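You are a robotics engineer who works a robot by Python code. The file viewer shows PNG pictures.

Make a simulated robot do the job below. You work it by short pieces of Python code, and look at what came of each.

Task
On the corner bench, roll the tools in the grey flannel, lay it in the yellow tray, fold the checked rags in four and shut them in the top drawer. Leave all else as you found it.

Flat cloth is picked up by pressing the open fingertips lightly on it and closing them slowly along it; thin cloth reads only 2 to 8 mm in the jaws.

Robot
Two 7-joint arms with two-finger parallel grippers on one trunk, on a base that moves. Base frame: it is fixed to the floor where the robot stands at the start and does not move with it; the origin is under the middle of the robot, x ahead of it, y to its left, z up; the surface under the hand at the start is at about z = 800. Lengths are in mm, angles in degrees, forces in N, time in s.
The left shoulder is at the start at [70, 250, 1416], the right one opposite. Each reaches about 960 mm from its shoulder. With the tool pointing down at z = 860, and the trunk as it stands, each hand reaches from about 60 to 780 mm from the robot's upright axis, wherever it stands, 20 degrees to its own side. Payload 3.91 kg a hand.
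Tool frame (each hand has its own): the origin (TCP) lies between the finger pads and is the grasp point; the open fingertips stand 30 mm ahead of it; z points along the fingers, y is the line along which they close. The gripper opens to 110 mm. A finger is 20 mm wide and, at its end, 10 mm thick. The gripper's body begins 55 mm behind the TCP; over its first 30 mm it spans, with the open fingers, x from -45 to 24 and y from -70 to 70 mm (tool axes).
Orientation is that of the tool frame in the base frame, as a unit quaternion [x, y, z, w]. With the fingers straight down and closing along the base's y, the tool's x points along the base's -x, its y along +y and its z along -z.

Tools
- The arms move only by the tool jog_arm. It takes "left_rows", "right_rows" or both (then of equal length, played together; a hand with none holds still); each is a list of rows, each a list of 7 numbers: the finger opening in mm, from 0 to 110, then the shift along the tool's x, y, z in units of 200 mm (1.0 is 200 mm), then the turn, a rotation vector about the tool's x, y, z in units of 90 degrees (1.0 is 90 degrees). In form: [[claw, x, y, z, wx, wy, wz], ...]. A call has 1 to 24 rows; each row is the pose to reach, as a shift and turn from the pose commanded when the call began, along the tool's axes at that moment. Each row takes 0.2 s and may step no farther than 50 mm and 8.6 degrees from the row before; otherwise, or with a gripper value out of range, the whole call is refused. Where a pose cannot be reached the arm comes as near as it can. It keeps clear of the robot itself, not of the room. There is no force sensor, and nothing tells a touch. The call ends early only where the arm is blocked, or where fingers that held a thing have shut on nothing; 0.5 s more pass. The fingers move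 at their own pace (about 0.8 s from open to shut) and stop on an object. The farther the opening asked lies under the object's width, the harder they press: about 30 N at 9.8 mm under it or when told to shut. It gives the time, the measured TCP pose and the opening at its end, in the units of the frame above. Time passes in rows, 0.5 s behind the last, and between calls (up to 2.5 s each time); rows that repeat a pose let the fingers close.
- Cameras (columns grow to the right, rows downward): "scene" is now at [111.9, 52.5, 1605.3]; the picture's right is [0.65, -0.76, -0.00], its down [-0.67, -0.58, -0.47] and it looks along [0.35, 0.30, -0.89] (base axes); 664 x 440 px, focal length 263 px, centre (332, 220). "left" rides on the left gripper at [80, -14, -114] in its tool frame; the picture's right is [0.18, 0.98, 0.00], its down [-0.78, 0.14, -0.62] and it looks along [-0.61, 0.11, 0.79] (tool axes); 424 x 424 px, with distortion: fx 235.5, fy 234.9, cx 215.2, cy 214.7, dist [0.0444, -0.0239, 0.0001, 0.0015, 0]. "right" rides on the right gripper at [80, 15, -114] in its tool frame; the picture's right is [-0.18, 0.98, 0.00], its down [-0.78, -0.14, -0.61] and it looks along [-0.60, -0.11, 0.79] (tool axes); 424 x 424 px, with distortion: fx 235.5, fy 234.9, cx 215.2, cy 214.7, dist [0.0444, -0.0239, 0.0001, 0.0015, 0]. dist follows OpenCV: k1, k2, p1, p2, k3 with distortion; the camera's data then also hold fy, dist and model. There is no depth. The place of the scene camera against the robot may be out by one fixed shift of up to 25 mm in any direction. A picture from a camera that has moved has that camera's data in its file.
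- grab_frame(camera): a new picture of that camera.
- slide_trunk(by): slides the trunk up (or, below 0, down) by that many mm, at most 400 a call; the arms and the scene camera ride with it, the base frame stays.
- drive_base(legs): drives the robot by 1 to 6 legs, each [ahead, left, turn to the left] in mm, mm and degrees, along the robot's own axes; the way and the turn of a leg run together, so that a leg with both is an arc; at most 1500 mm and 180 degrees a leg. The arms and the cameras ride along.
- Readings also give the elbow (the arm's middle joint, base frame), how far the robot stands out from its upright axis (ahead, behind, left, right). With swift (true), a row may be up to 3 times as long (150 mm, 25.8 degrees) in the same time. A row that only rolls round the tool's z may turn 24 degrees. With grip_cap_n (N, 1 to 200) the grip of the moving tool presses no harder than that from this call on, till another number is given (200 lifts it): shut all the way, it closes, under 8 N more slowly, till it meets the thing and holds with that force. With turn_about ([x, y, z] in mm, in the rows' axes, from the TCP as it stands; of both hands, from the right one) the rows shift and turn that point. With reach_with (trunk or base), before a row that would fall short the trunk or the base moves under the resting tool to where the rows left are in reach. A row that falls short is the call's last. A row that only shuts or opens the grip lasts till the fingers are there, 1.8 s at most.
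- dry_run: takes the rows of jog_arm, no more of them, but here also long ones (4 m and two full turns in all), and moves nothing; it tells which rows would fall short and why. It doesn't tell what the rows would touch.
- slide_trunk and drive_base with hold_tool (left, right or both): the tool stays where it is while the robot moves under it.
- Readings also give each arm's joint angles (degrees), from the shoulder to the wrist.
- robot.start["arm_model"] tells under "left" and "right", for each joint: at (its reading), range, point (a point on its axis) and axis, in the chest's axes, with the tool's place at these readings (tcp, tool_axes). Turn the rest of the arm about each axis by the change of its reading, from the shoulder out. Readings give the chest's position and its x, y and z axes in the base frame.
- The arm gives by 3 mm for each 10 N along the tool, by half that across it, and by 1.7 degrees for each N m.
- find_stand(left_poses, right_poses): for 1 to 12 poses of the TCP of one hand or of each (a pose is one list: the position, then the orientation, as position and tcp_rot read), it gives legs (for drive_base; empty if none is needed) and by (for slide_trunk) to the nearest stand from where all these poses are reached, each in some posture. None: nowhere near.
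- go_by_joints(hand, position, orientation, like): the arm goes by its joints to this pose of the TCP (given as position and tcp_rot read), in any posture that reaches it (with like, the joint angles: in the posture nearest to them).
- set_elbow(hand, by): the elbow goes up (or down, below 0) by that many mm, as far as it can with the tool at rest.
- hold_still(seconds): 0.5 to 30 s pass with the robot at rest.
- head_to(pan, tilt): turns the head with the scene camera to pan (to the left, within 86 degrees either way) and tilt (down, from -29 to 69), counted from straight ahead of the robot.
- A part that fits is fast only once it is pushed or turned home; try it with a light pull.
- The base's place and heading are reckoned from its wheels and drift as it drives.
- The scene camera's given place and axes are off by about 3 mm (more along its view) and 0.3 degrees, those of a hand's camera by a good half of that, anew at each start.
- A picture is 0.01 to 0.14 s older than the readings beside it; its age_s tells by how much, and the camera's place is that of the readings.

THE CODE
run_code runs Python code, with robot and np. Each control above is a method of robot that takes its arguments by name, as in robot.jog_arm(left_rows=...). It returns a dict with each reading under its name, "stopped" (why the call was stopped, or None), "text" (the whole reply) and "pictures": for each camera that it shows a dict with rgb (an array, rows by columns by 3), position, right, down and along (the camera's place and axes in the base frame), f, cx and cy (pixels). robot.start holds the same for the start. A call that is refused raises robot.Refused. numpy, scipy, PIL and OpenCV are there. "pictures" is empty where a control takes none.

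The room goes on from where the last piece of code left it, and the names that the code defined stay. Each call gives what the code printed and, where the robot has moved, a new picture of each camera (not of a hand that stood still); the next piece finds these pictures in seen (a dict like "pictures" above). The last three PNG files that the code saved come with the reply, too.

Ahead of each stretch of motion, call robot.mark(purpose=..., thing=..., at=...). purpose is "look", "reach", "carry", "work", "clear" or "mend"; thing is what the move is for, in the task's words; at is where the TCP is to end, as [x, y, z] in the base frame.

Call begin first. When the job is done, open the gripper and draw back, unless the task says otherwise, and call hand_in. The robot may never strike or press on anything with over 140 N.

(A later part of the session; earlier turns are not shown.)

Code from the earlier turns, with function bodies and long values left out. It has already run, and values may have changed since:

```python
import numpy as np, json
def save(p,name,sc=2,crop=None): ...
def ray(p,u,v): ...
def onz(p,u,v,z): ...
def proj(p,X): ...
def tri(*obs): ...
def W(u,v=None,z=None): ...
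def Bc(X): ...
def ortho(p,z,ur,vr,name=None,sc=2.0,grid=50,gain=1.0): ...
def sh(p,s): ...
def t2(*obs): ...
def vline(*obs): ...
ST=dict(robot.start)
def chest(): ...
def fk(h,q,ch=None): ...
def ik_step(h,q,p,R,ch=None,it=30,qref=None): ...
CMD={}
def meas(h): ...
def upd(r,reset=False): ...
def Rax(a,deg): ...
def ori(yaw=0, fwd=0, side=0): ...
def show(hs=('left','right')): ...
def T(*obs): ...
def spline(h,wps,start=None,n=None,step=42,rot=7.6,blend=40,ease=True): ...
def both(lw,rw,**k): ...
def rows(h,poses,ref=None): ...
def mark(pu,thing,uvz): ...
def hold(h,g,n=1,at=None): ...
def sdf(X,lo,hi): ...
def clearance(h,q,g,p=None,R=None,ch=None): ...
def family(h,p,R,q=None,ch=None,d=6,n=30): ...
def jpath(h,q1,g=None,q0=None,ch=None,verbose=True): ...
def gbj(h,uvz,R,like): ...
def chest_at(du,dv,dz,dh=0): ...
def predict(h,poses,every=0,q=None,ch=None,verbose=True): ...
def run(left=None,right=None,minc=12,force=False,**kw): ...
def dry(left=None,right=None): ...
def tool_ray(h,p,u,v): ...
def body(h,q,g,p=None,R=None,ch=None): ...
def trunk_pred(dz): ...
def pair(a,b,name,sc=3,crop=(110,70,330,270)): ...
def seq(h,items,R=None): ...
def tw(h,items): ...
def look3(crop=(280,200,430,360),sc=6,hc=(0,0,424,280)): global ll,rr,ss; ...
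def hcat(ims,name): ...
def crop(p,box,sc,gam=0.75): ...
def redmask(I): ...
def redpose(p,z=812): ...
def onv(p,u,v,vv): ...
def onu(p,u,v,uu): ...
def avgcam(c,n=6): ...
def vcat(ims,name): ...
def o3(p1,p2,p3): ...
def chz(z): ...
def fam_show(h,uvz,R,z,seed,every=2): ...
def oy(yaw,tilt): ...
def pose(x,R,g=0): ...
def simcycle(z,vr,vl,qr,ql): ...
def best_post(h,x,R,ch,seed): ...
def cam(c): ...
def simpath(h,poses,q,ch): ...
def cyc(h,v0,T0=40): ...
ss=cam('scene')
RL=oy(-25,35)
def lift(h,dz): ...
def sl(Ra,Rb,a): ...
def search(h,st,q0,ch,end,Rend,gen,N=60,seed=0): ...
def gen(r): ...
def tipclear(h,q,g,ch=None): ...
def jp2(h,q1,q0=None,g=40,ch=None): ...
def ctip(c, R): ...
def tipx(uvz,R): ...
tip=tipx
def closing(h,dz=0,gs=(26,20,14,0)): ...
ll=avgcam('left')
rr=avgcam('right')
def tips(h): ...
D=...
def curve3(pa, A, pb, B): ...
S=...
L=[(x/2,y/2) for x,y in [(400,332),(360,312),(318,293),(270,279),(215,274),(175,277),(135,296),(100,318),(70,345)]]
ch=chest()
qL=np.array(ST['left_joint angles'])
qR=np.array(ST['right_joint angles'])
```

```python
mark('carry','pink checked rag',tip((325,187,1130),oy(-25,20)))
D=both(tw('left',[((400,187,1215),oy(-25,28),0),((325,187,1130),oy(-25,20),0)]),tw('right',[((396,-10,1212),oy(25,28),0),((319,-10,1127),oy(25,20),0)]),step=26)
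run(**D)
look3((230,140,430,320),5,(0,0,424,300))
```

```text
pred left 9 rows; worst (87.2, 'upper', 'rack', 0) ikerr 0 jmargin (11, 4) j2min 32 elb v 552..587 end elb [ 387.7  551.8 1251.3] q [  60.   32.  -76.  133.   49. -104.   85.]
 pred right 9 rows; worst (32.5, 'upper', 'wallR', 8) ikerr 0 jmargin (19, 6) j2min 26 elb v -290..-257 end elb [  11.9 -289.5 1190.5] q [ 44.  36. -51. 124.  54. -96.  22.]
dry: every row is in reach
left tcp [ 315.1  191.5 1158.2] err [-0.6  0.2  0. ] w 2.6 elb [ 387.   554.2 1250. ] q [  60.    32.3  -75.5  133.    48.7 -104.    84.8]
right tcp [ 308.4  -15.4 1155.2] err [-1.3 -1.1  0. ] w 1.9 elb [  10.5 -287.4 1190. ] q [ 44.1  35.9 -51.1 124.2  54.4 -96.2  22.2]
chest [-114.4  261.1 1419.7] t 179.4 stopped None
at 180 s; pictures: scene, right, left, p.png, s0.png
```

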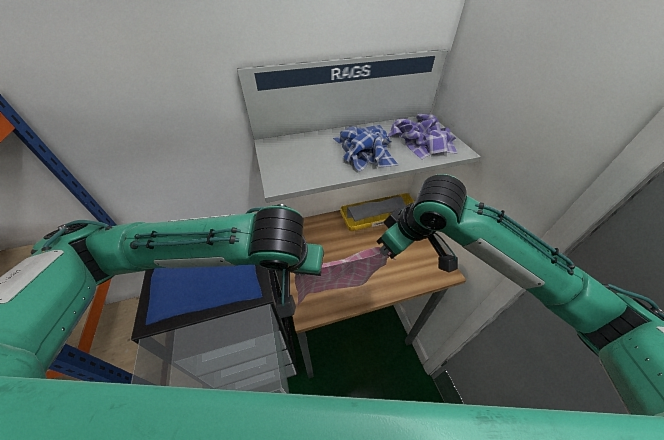

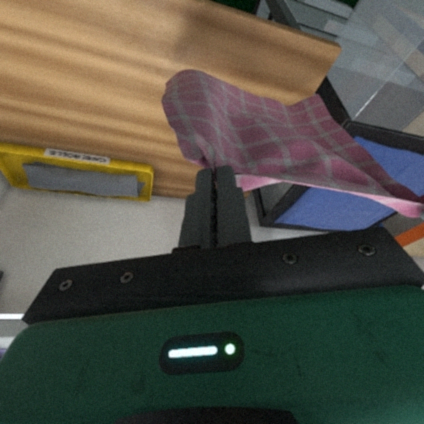

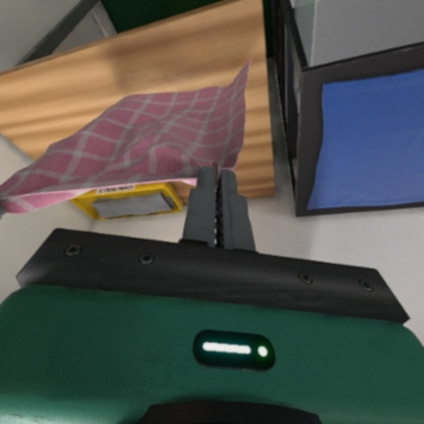

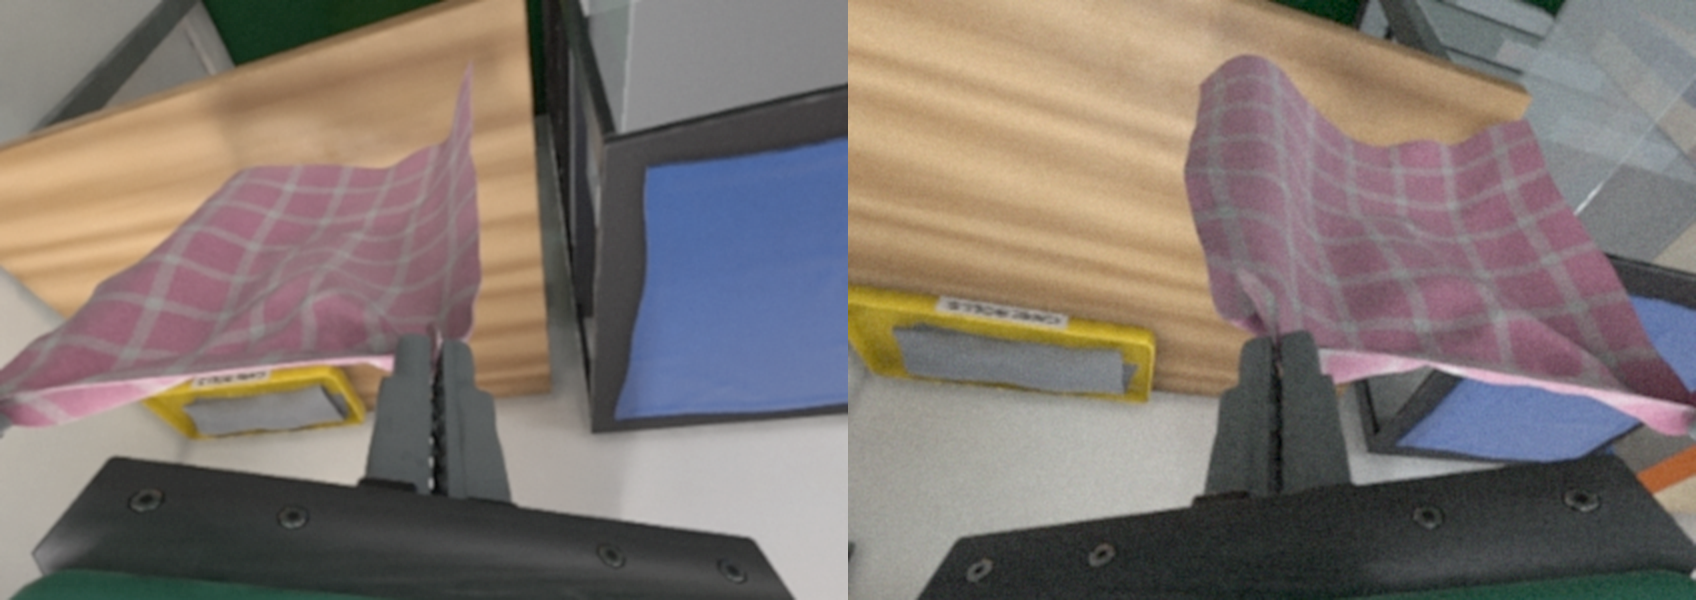

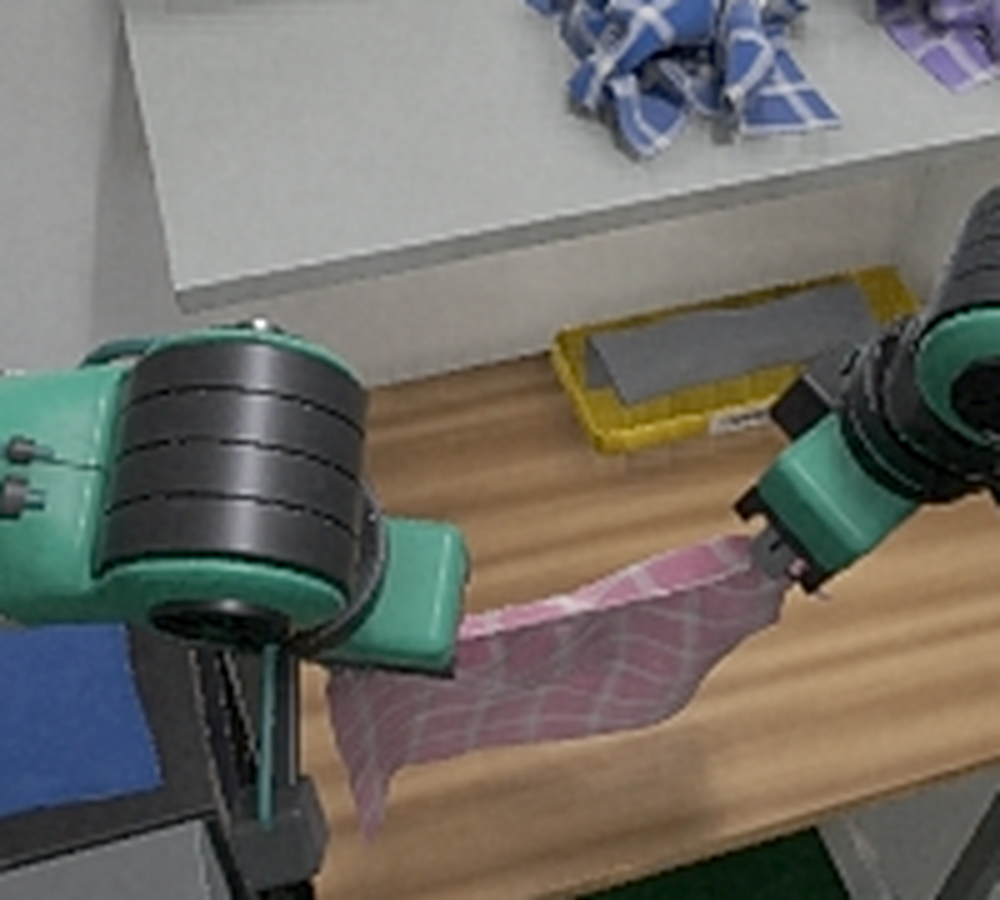

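```python
look3((260,200,420,340),7,(0,0,424,260))
```

```text
at 182 s; pictures: p.png, s0.png
```

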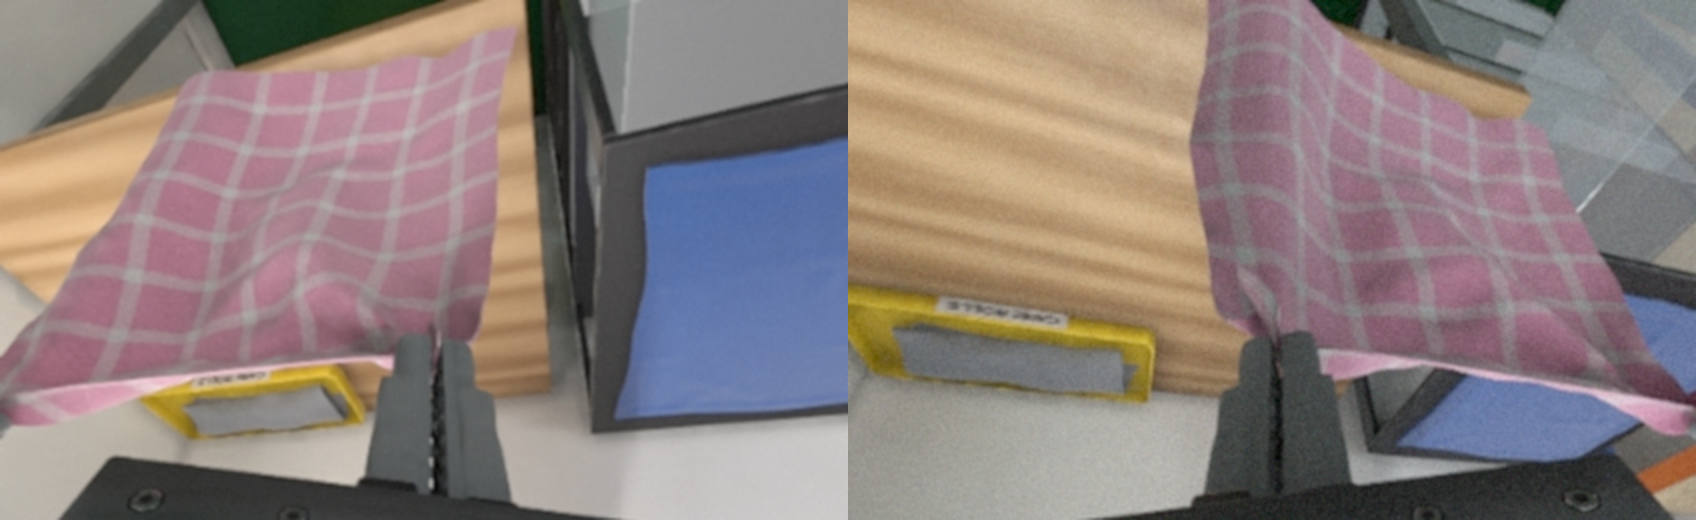

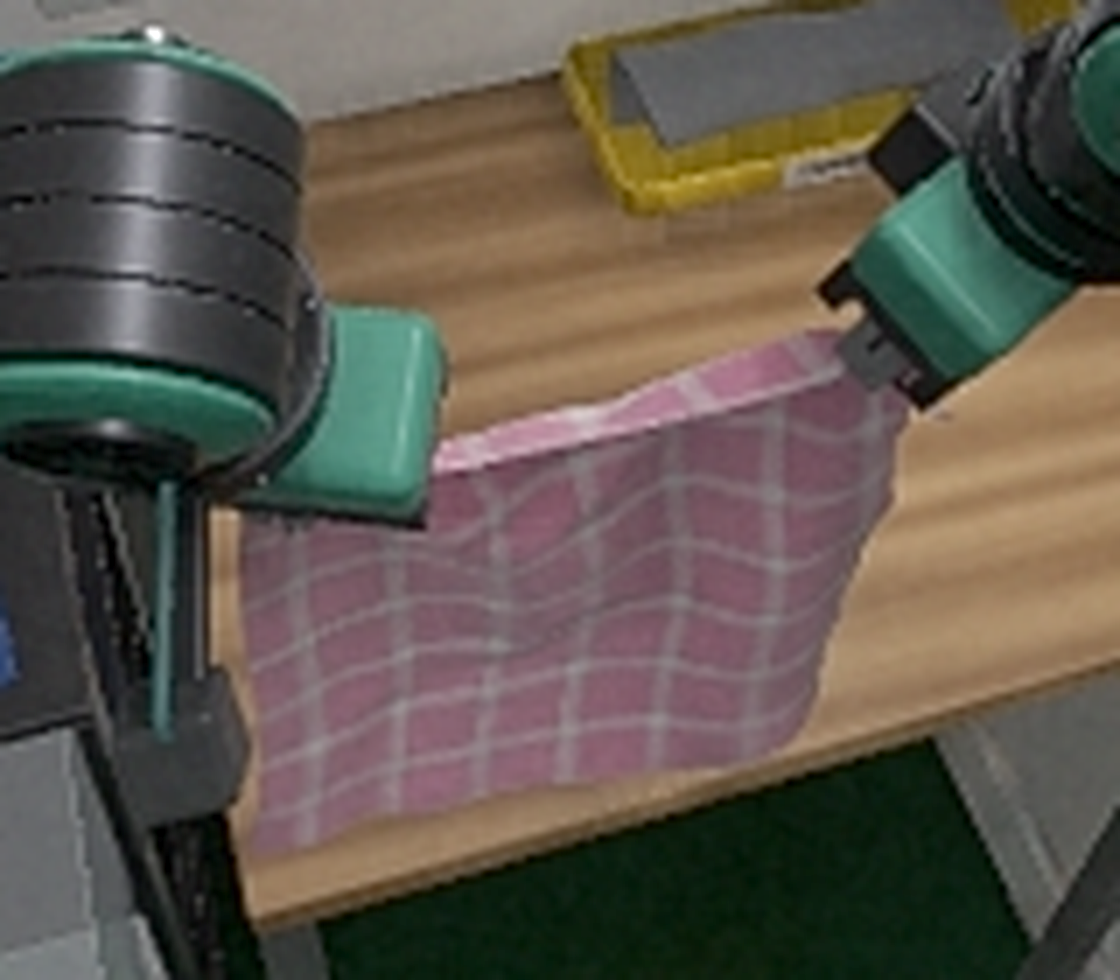

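```python
l1=cam('left'); r1=cam('right'); s1=cam('scene')
pair(l1,r1,'p.png',2,(0,0,424,260))
f=lambda x,y:(260+x/7,200+y/7)
print('BL',T((ll,257,14),(rr,(1535-848)/2,62.5)),T((ll,257,14),(ss,*f(250,858))))
for a,b in (((482,35),(305,843)),((425,57),(393,812)),((376,68),(483,795)),((323,71),(567,780)),((266,72),(657,768)),((208,72),(753,757))):
    print(T((ll,a[0]/2,a[1]/2),(ss,*f(*b))))
print(np.abs(np.asarray(l1['rgb'],float)-np.asarray(ll['rgb'],float)).mean())
```

```text
BL (array([329.3, 221.2, 841.8]), [5.1, 5.1]) (array([327.7, 226.5, 858.6]), [5.3, 5.3])
(array([322. , 205.1, 871.2]), [3.5, 3.5])
(array([320.4, 168.4, 881.1]), [2.9, 2.9])
(array([329.1, 127.4, 849. ]), [2.1, 2.1])
(array([320.6,  92.1, 856.3]), [0.9, 0.9])
(array([311.2,  54.2, 861.1]), [0.1, 0.1])
(array([303.2,  12.3, 858.8]), [1.3, 1.3])
1.8947801708793164
at 185 s; pictures: p.png
```

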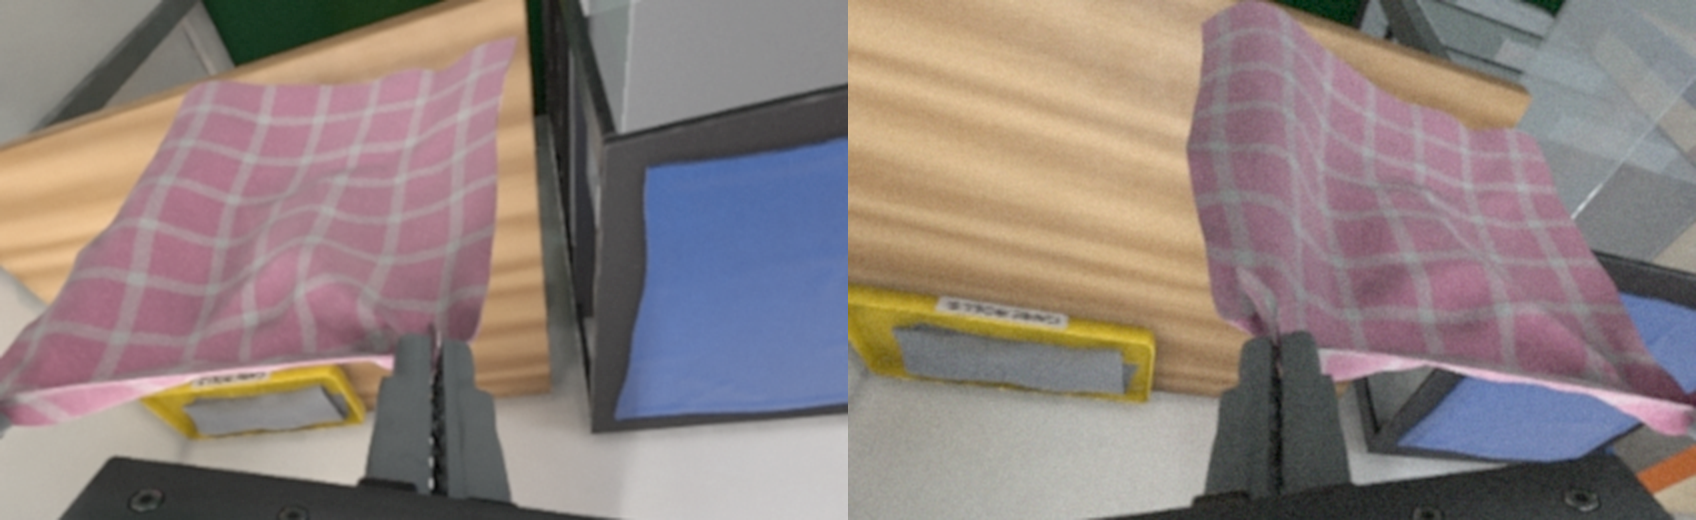

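```python
mark('work','pink checked rag',tip((530,169,938),oy(-25,30)))
def two(pts,vL,vR,yaw=25,g=0,**k):
    # pts: (u,z,tilt[,dv]) in the right hand's frame
    L=[((p[0]+6,vL+(p[3] if len(p)>3 else 0),p[1]+3),oy(-yaw,p[2]),g) for p in pts]
    R=[((p[0],vR+(p[3] if len(p)>3 else 0),p[1]),oy(yaw,p[2]),g) for p in pts]
    return both(tw('left',L),tw('right',R),**k)
D=two([(338,1088,21,10),(435,1015,26),(525,935,30)],169,-28,step=24)
run(**D)
look3((260,200,420,340),7,(0,0,424,260))
```

```text
pred left 13 rows; worst (27.1, 'wrist', 'shelf', 12) ikerr 0 jmargin (12, 4) j2min 33 elb v 555..579 end elb [ 360.5  569.4 1212.3] q [ 52.  34. -82.  94.  30. -64.  66.]
 pred right 13 rows; worst (34.1, 'upper', 'wallR', 0) ikerr 0 jmargin (21, 6) j2min 19 elb v -288..-199 end elb [  72.5 -198.8 1144.4] q [ 43.  19. -56.  75.  46. -60.  -4.]
dry: every row is in reach
left tcp [517.6 175.7 964.1] err [0.2 0.3 0.1] w 2.6 elb [ 361.8  571.5 1213.9] q [ 52.6  33.6 -82.9  94.5  29.7 -64.5  66.4]
right tcp [511.5 -34.4 961. ] err [ 0.1 -0.1  0. ] w 1.9 elb [  72.  -195.2 1146. ] q [ 42.5  19.  -55.4  74.5  46.1 -59.6  -4.5]
chest [-113.4  261.5 1420.6] t 188.9 stopped None
at 189 s; pictures: scene, right, left, p.png, s0.png
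```

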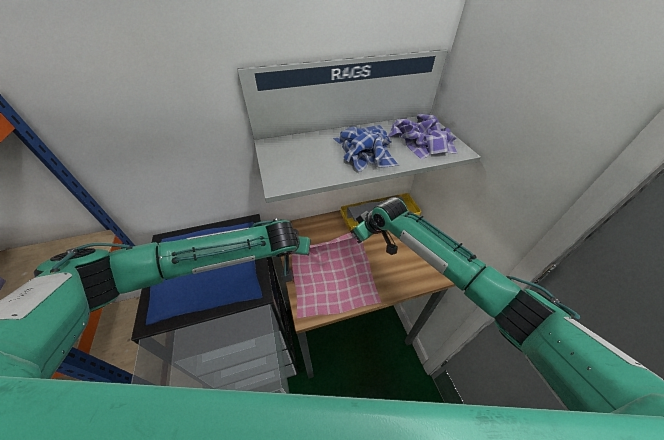

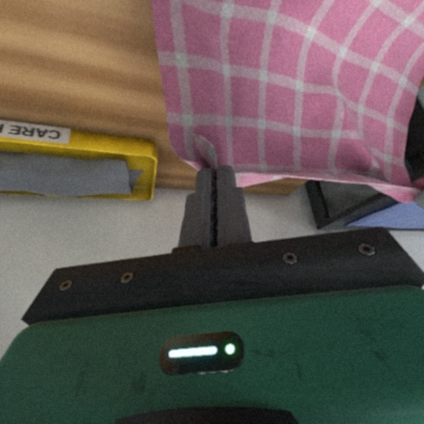

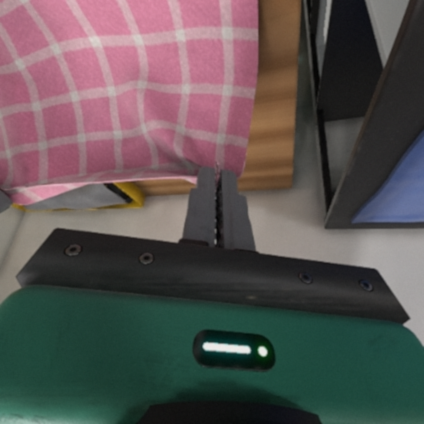

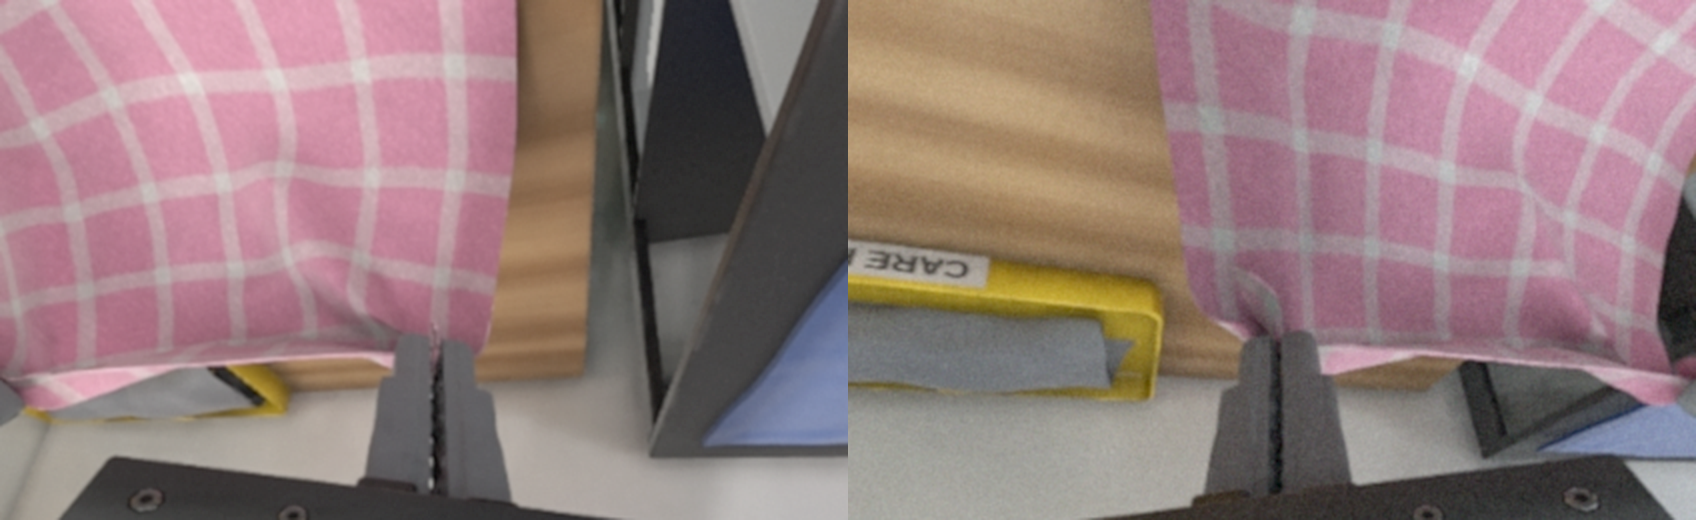

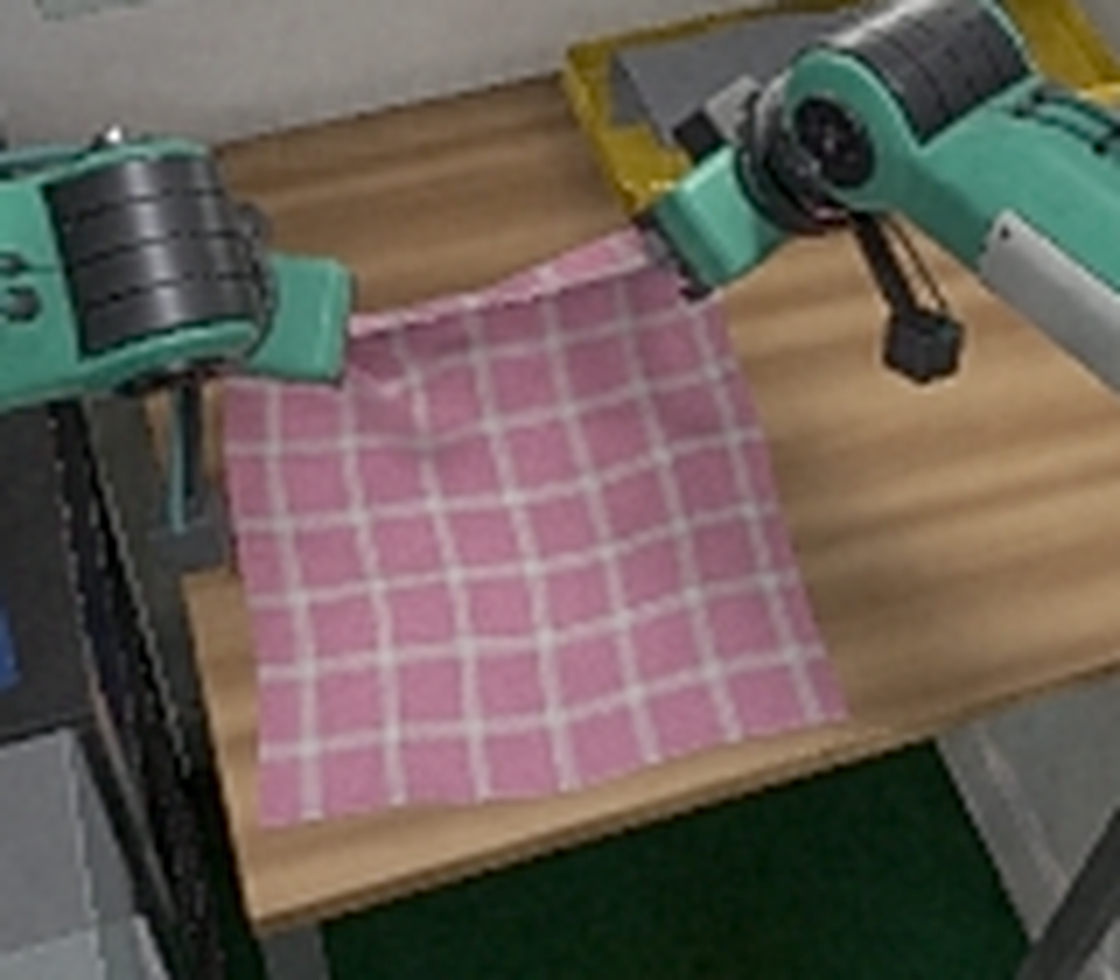

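```python
ss=avgcam('scene'); ortho(ss,801,(290,640),(-130,260),'o.png',sc=3,grid=20)
f=lambda x,y:(260+x/7,200+y/7)
for p_ in ((260,827),(847,717),(255,925)): print(Bc(onz(ss,*f(*p_),801)))
```

```text
[363.5 225.5 801. ]
[332.9 -54.3 801. ]
[321.  236.8 801. ]
at 189 s; pictures: o.png
```

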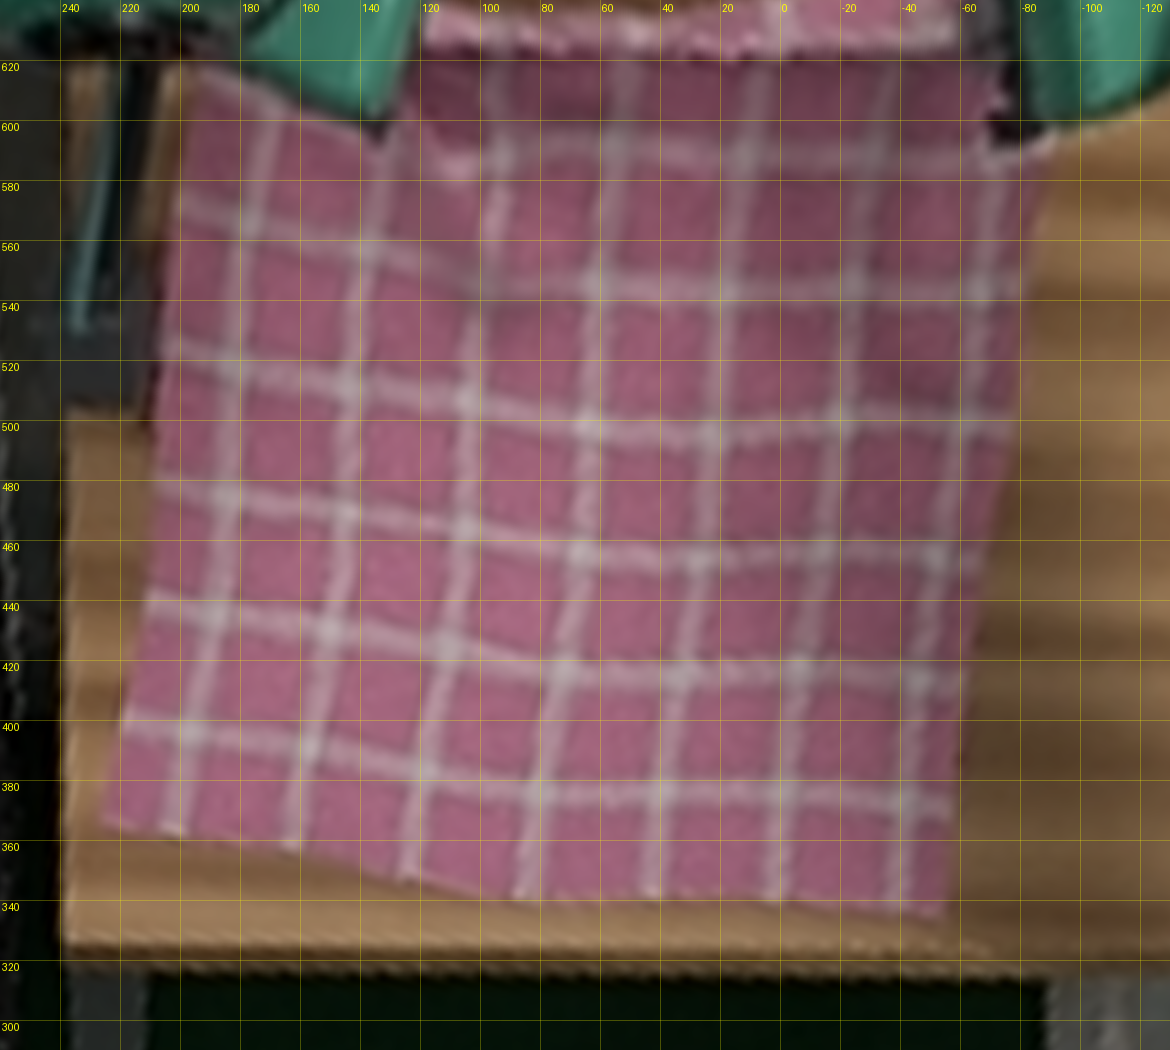

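```python
L=[((520,172,908),oy(-25,30),0),((478,178,897),oy(-25,30),0),((428,184,866),oy(-25,29),0),((396,186,822),oy(-25,28),0)]
R=[((505,-25,905),oy(24,28),0),((455,-20,894),oy(22,25),0),((402,-15,863),oy(20,22),0),((367,-12,818),oy(17,20),0)]
mark('work','pink checked rag',tip(L[-1][0],L[-1][1]))
run(**both(tw('left',L),tw('right',R),step=24))
look3((260,220,420,340),7,(0,0,424,260))
```

```text
pred left 10 rows; worst (27.0, 'body', 'drR', 9) ikerr 0 jmargin (44, 4) j2min 32 elb v 569..582 end elb [ 305.9  576.3 1146.7] q [ 39.  32. -89.  97.  13. -64.  79.]
 pred right 10 rows; worst (43.8, 'wrist', 'shelf', 0) ikerr 0 jmargin (42, 2) j2min 19 elb v -212..-197 end elb [ -29.5 -205.3 1095.2] q [ 27.  26. -60.  88.  31. -62.  14.]
dry: every row is in reach
left tcp [383.4 191.9 848.7] err [ 0.1 -0.1  0.2] w 2.6 elb [ 305.9  578.1 1146.1] q [ 38.7  31.6 -88.6  97.1  12.7 -64.   79.5]
right tcp [357.  -14.2 847. ] err [-0.2  0.8  0.8] w 1.9 elb [ -29.3 -203.1 1095.9] q [ 26.7  25.6 -59.8  87.5  30.8 -62.3  14.6]
chest [-114.6  261.7 1419.9] t 191.4 stopped None
at 191 s; pictures: scene, right, left, p.png, s0.png
```

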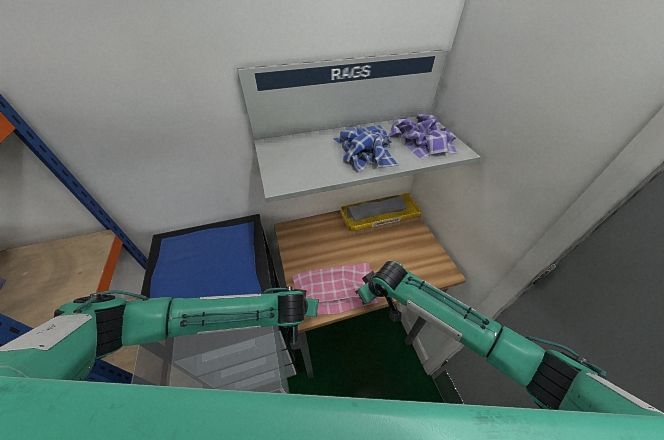

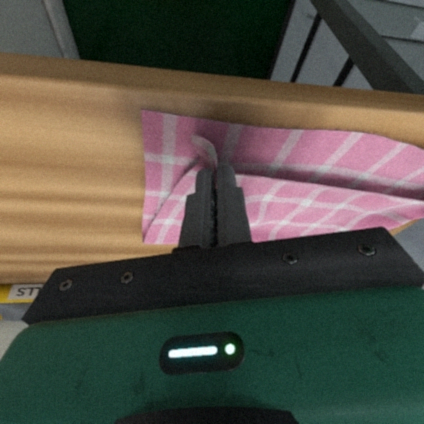

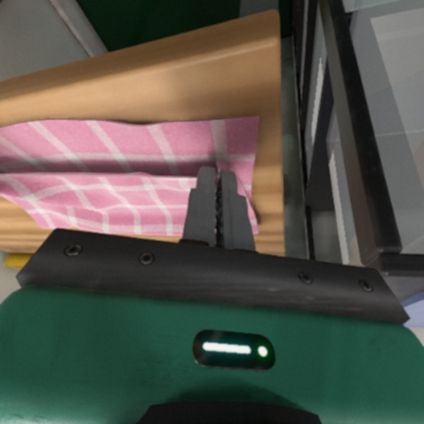

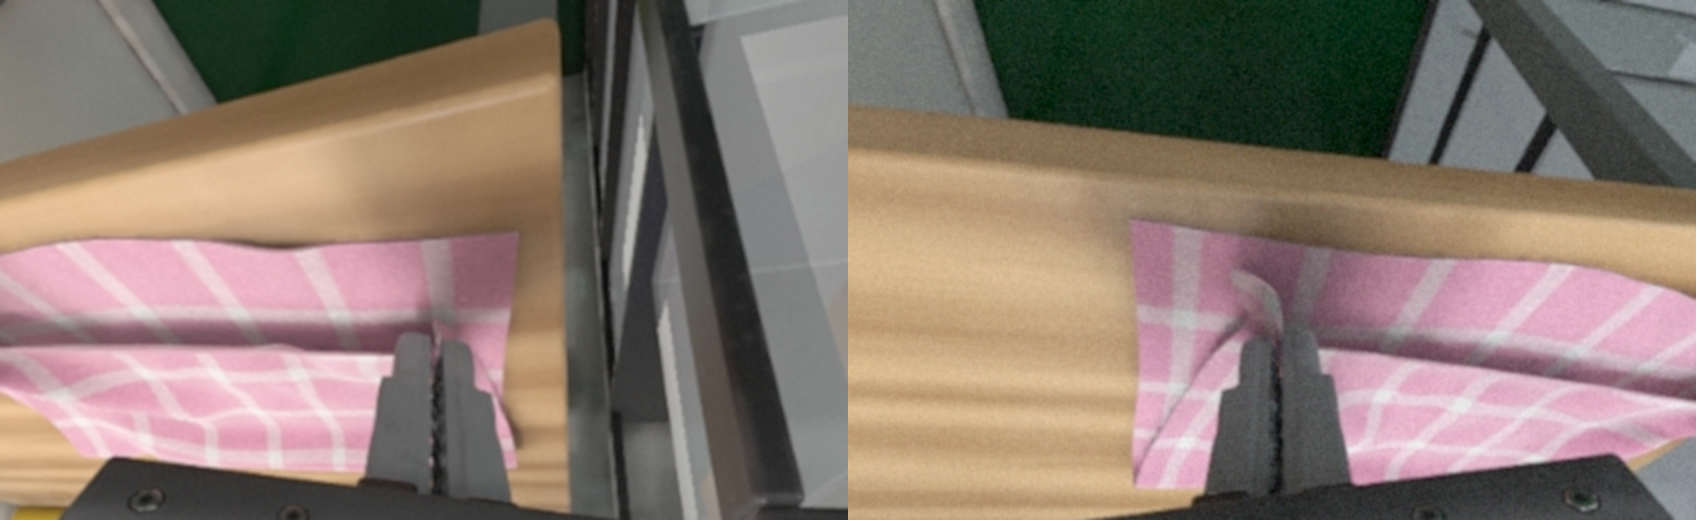

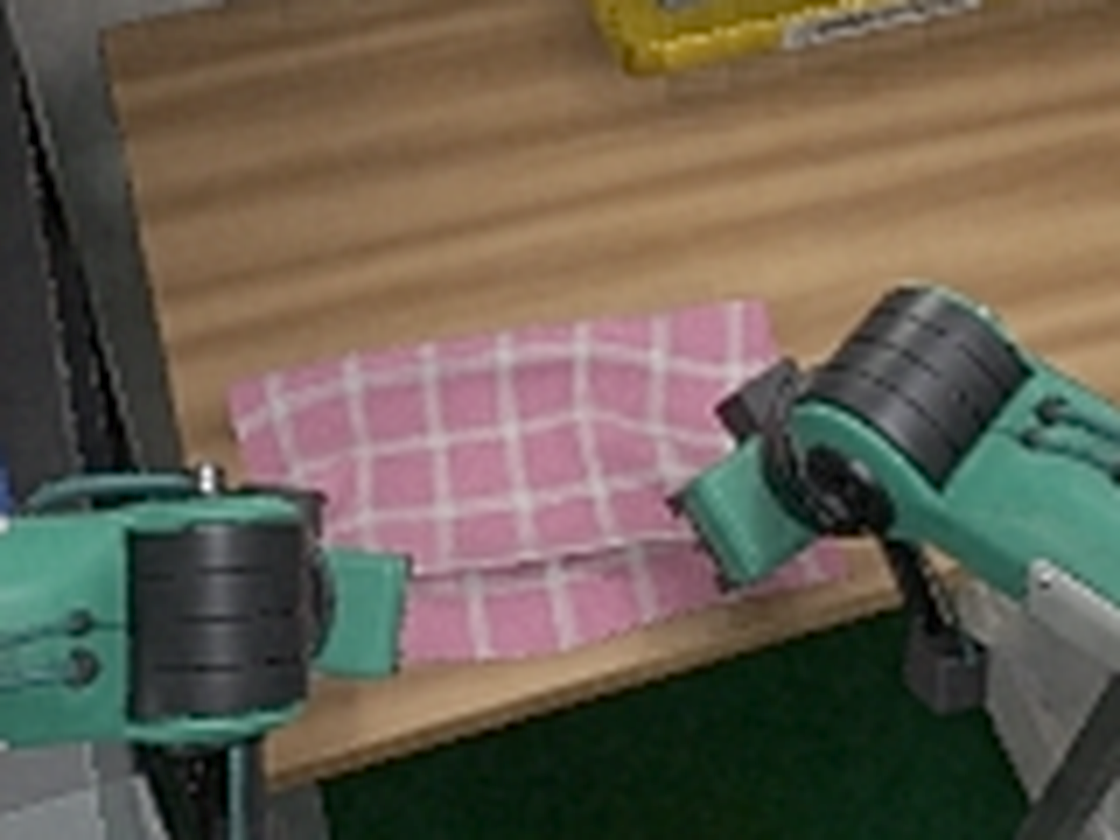

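```python
ll=avgcam('left'); rr=avgcam('right'); ss=avgcam('scene')
hcat([ortho(ll,803,(300,520),(40,250),sc=3.5,grid=20),ortho(rr,800.5,(300,520),(-80,130),sc=3.5,grid=20)],'b.png')
ortho(ss,806,(300,540),(-100,250),'o.png',sc=3,grid=20)
# top-edge stripe crossings by two hand cameras
print(T((ll,205/2,348/2),(rr,(1590-848)/2,385/2)),T((ll,120/2,347/2),(rr,(1487-848)/2,368/2)))
```

```text
(array([373.4, 109.3, 823.6]), [2.3, 2.3]) (array([373.2,  69.2, 818.3]), [3.2, 3.2])
at 191 s; pictures: b.png, o.png
```

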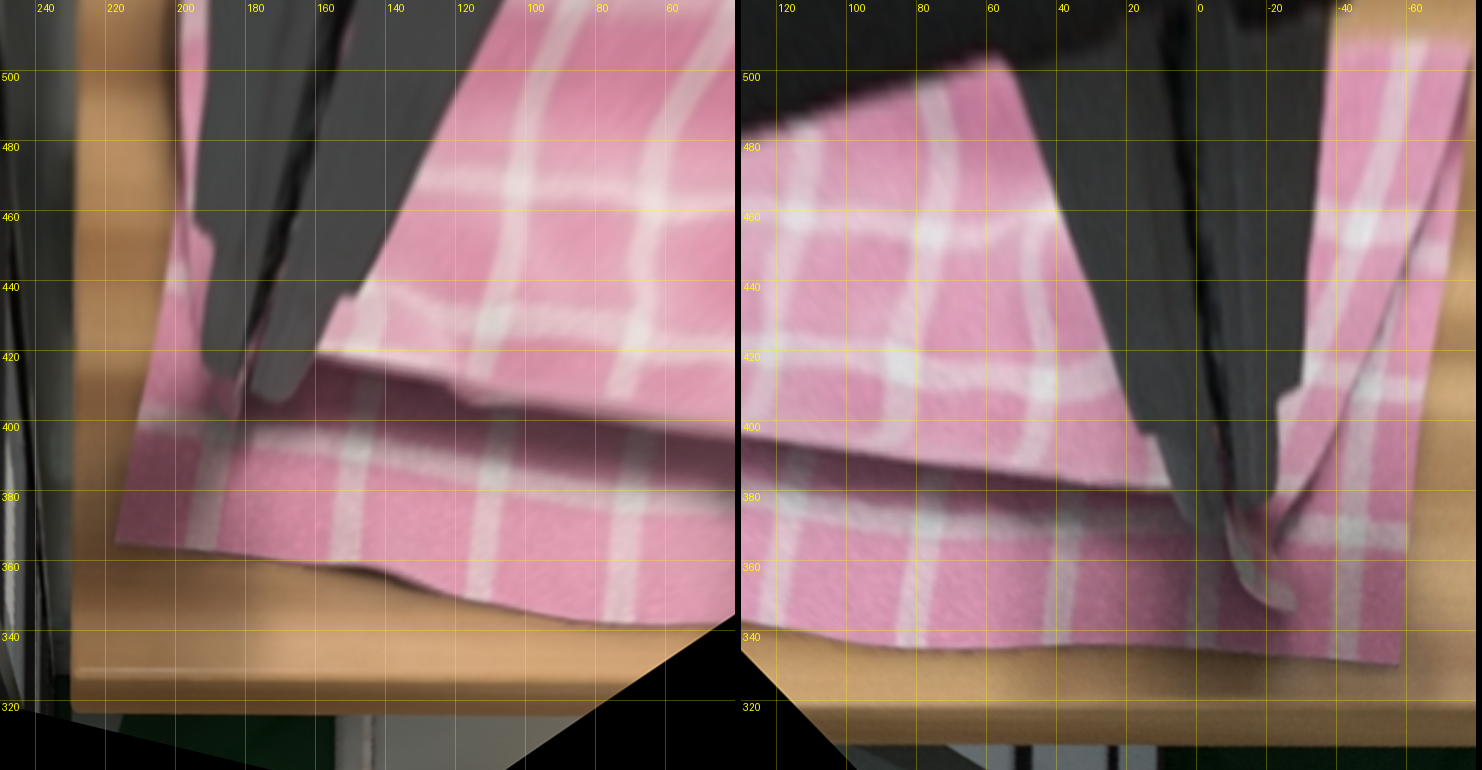

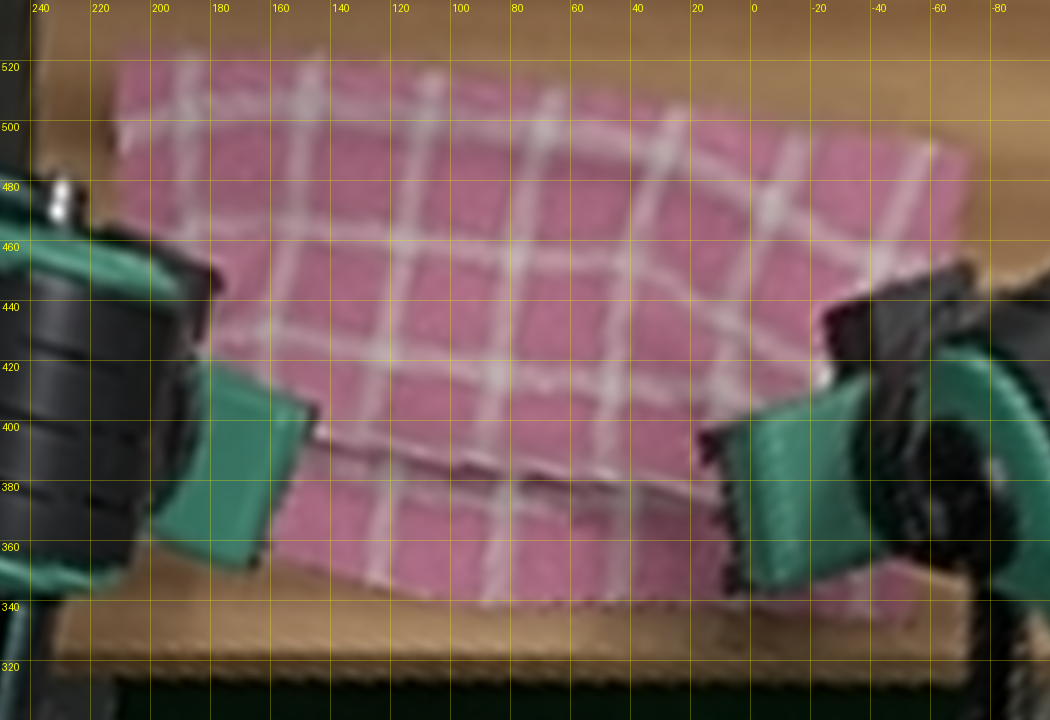

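```python
RLe=oy(-25,28); RRe=oy(17,20)
L=[((380,186,820),RLe,0),((368,186,812.5),RLe,0)]
R=[((352,-15,816),RRe,0),((344,-18,808.5),RRe,0)]
D=both(tw('left',L),tw('right',R),step=12)
run(**D)
look3((260,220,420,340),7,(0,0,424,260))
```

```text
pred left 4 rows; worst (24.4, 'body', 'drR', 3) ikerr 0 jmargin (46, 4) j2min 31 elb v 576..577 end elb [ 295.2  576.4 1137.1] q [ 36.  31. -90.  98.  10. -65.  82.]
 pred right 4 rows; worst (80.5, 'body', 'bench', 3) ikerr 0 jmargin (49, 2) j2min 26 elb v -214..-208 end elb [ -49.3 -213.6 1094.3] q [ 24.  28. -60.  89.  30. -61.  15.]
dry: every row is in reach
left tcp [354.7 192.4 839. ] err [-0.5  0.4  0. ] w 2.6 elb [ 293.1  579.6 1133.9] q [ 36.   31.  -89.   98.4   9.4 -65.4  81.5]
right tcp [333.8 -19.6 837.4] err [-0.4  1.4  0.7] w 2.2 elb [ -50.1 -211.3 1095. ] q [ 24.3  27.9 -59.8  89.7  30.2 -60.8  15. ]
chest [-114.8  261.5 1419.9] t 192.6 stopped None
at 193 s; pictures: scene, right, left, p.png, s0.png
```

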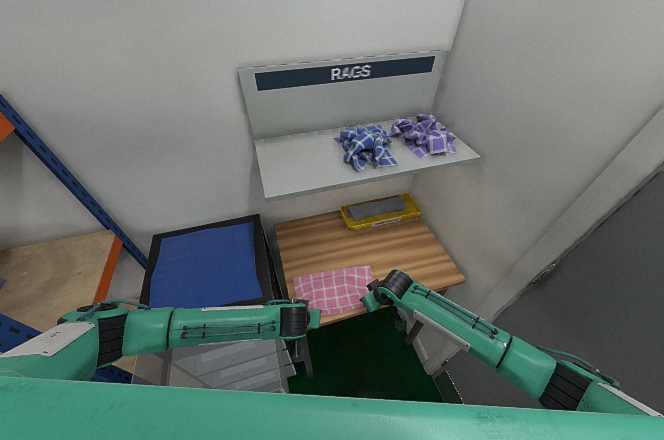

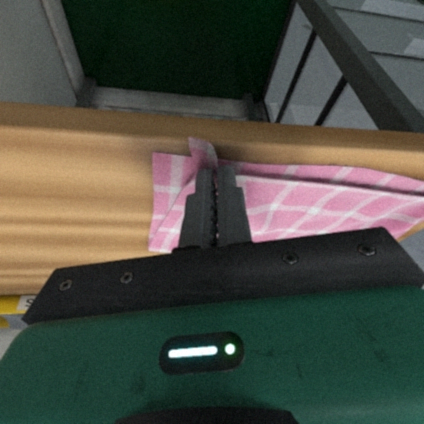

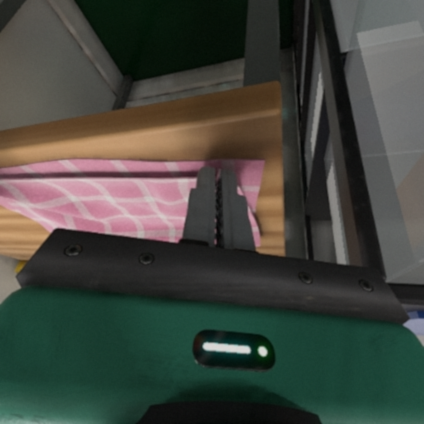

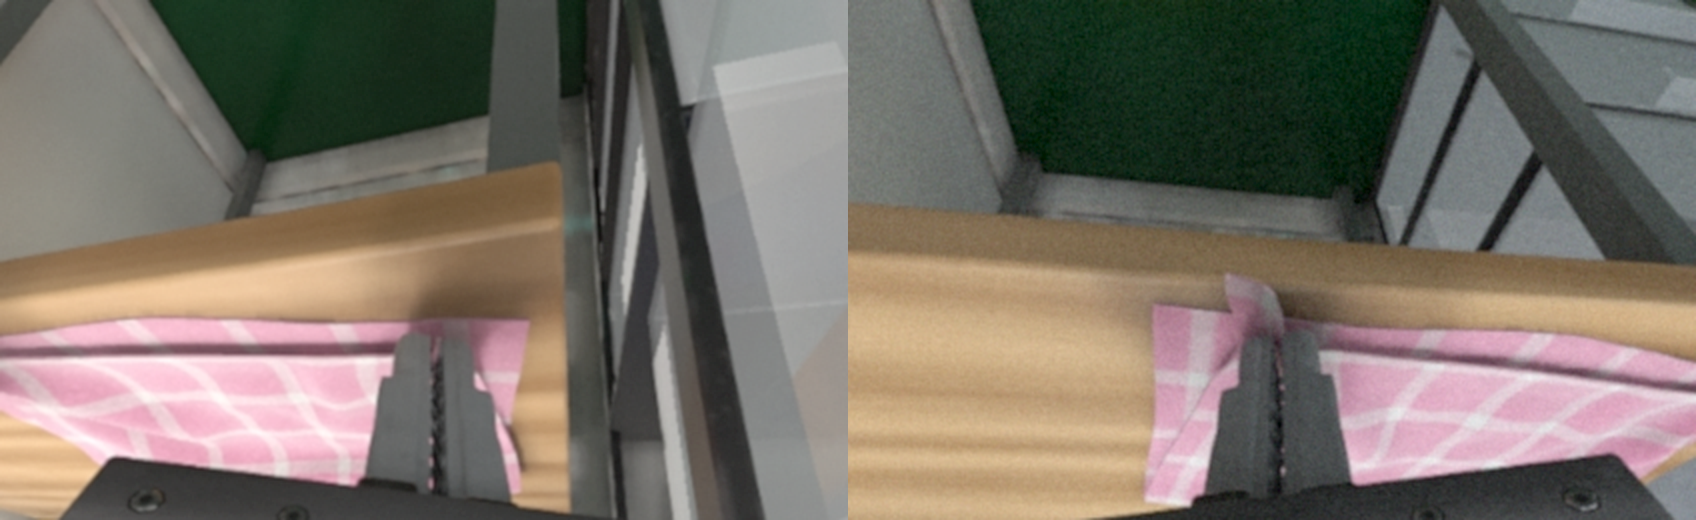

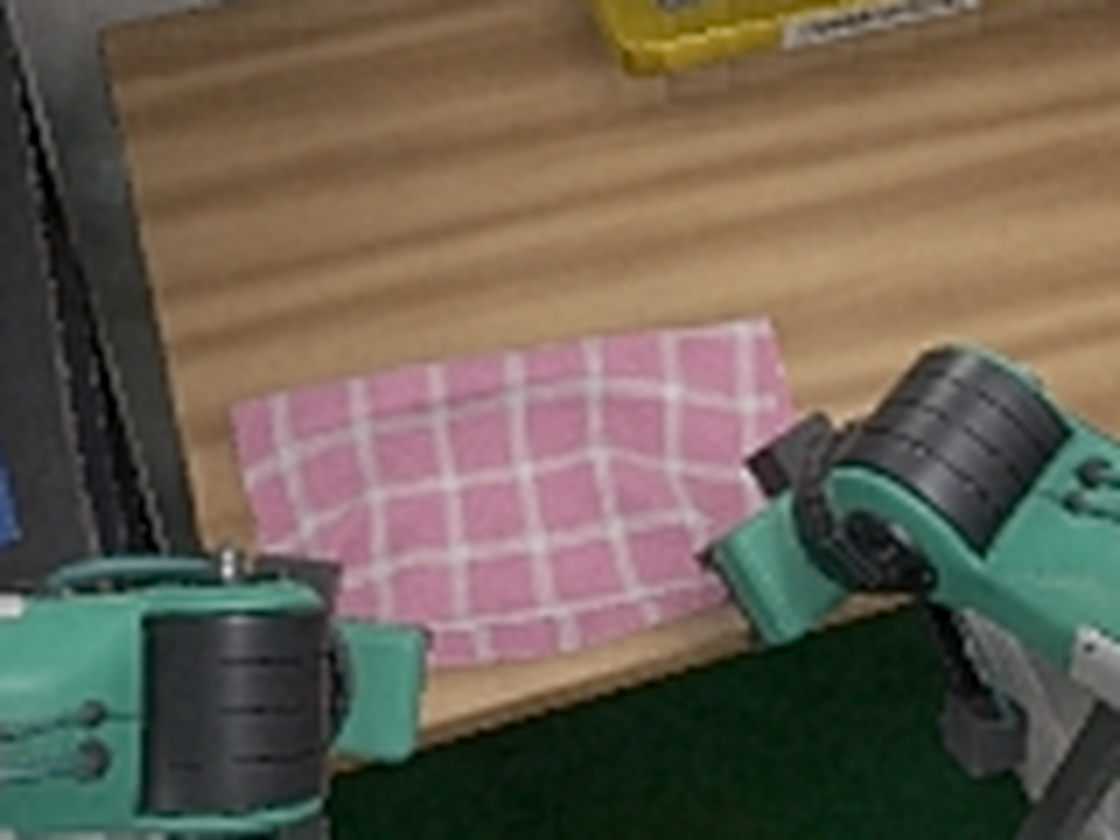

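```python
mark('clear','pink checked rag',tip((372,185,880),oy(-25,20)))
L=[pose((369,189,813.5),RLe,16),pose((371,193,816),RLe,32)]; R=[pose((345,-22,809),RRe,16),pose((347,-28,811),RRe,32)]
L+=spline('left',tw('left',[((372,192,845),RLe,32),((372,185,880),oy(-25,22),32)]),start=L[-1],n=3)
R+=spline('right',tw('right',[((347,-28,842),RRe,32),((345,-15,880),oy(12,18),32)]),start=R[-1],n=3)
run(left=L,right=R)
ll=avgcam('left'); rr=avgcam('right'); ss=avgcam('scene')
pair(ll,rr,'p.png',2,(0,0,424,260))
hcat([ortho(ll,805,(300,520),(40,250),sc=3.5,grid=20),ortho(rr,802,(300,520),(-80,130),sc=3.5,grid=20)],'b.png')
ortho(ss,804,(300,540),(-100,250),'o.png',sc=3,grid=20)
```

```text
pred left 5 rows; worst (18.3, 'body', 'drR', 1) ikerr 0 jmargin (38, 4) j2min 31 elb v 580..587 end elb [ 320.1  580.6 1164.5] q [ 42.  33. -86. 106.  23. -74.  76.]
 pred right 5 rows; worst (80.9, 'body', 'bench', 0) ikerr 0 jmargin (41, 6) j2min 28 elb v -226..-215 end elb [ -40.  -224.1 1104.2] q [ 27.  29. -57.  99.  31. -74.  22.]
dry: every row is in reach
left tcp [361.7 190.7 908. ] err [-0.1  0.9  0.2] w 32.3 elb [ 320.1  583.6 1164. ] q [ 41.8  33.1 -86.4 106.5  22.7 -73.8  76.5]
right tcp [335.8 -16.9 909.2] err [-0.1  0.   0.7] w 32.0 elb [ -40.8 -221.1 1105. ] q [ 26.6  28.8 -57.2  99.2  30.8 -73.5  22.4]
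chest [-114.4  261.5 1420.3] t 194.1 stopped None
at 194 s; pictures: scene, right, left, p.png, b.png, o.png
```

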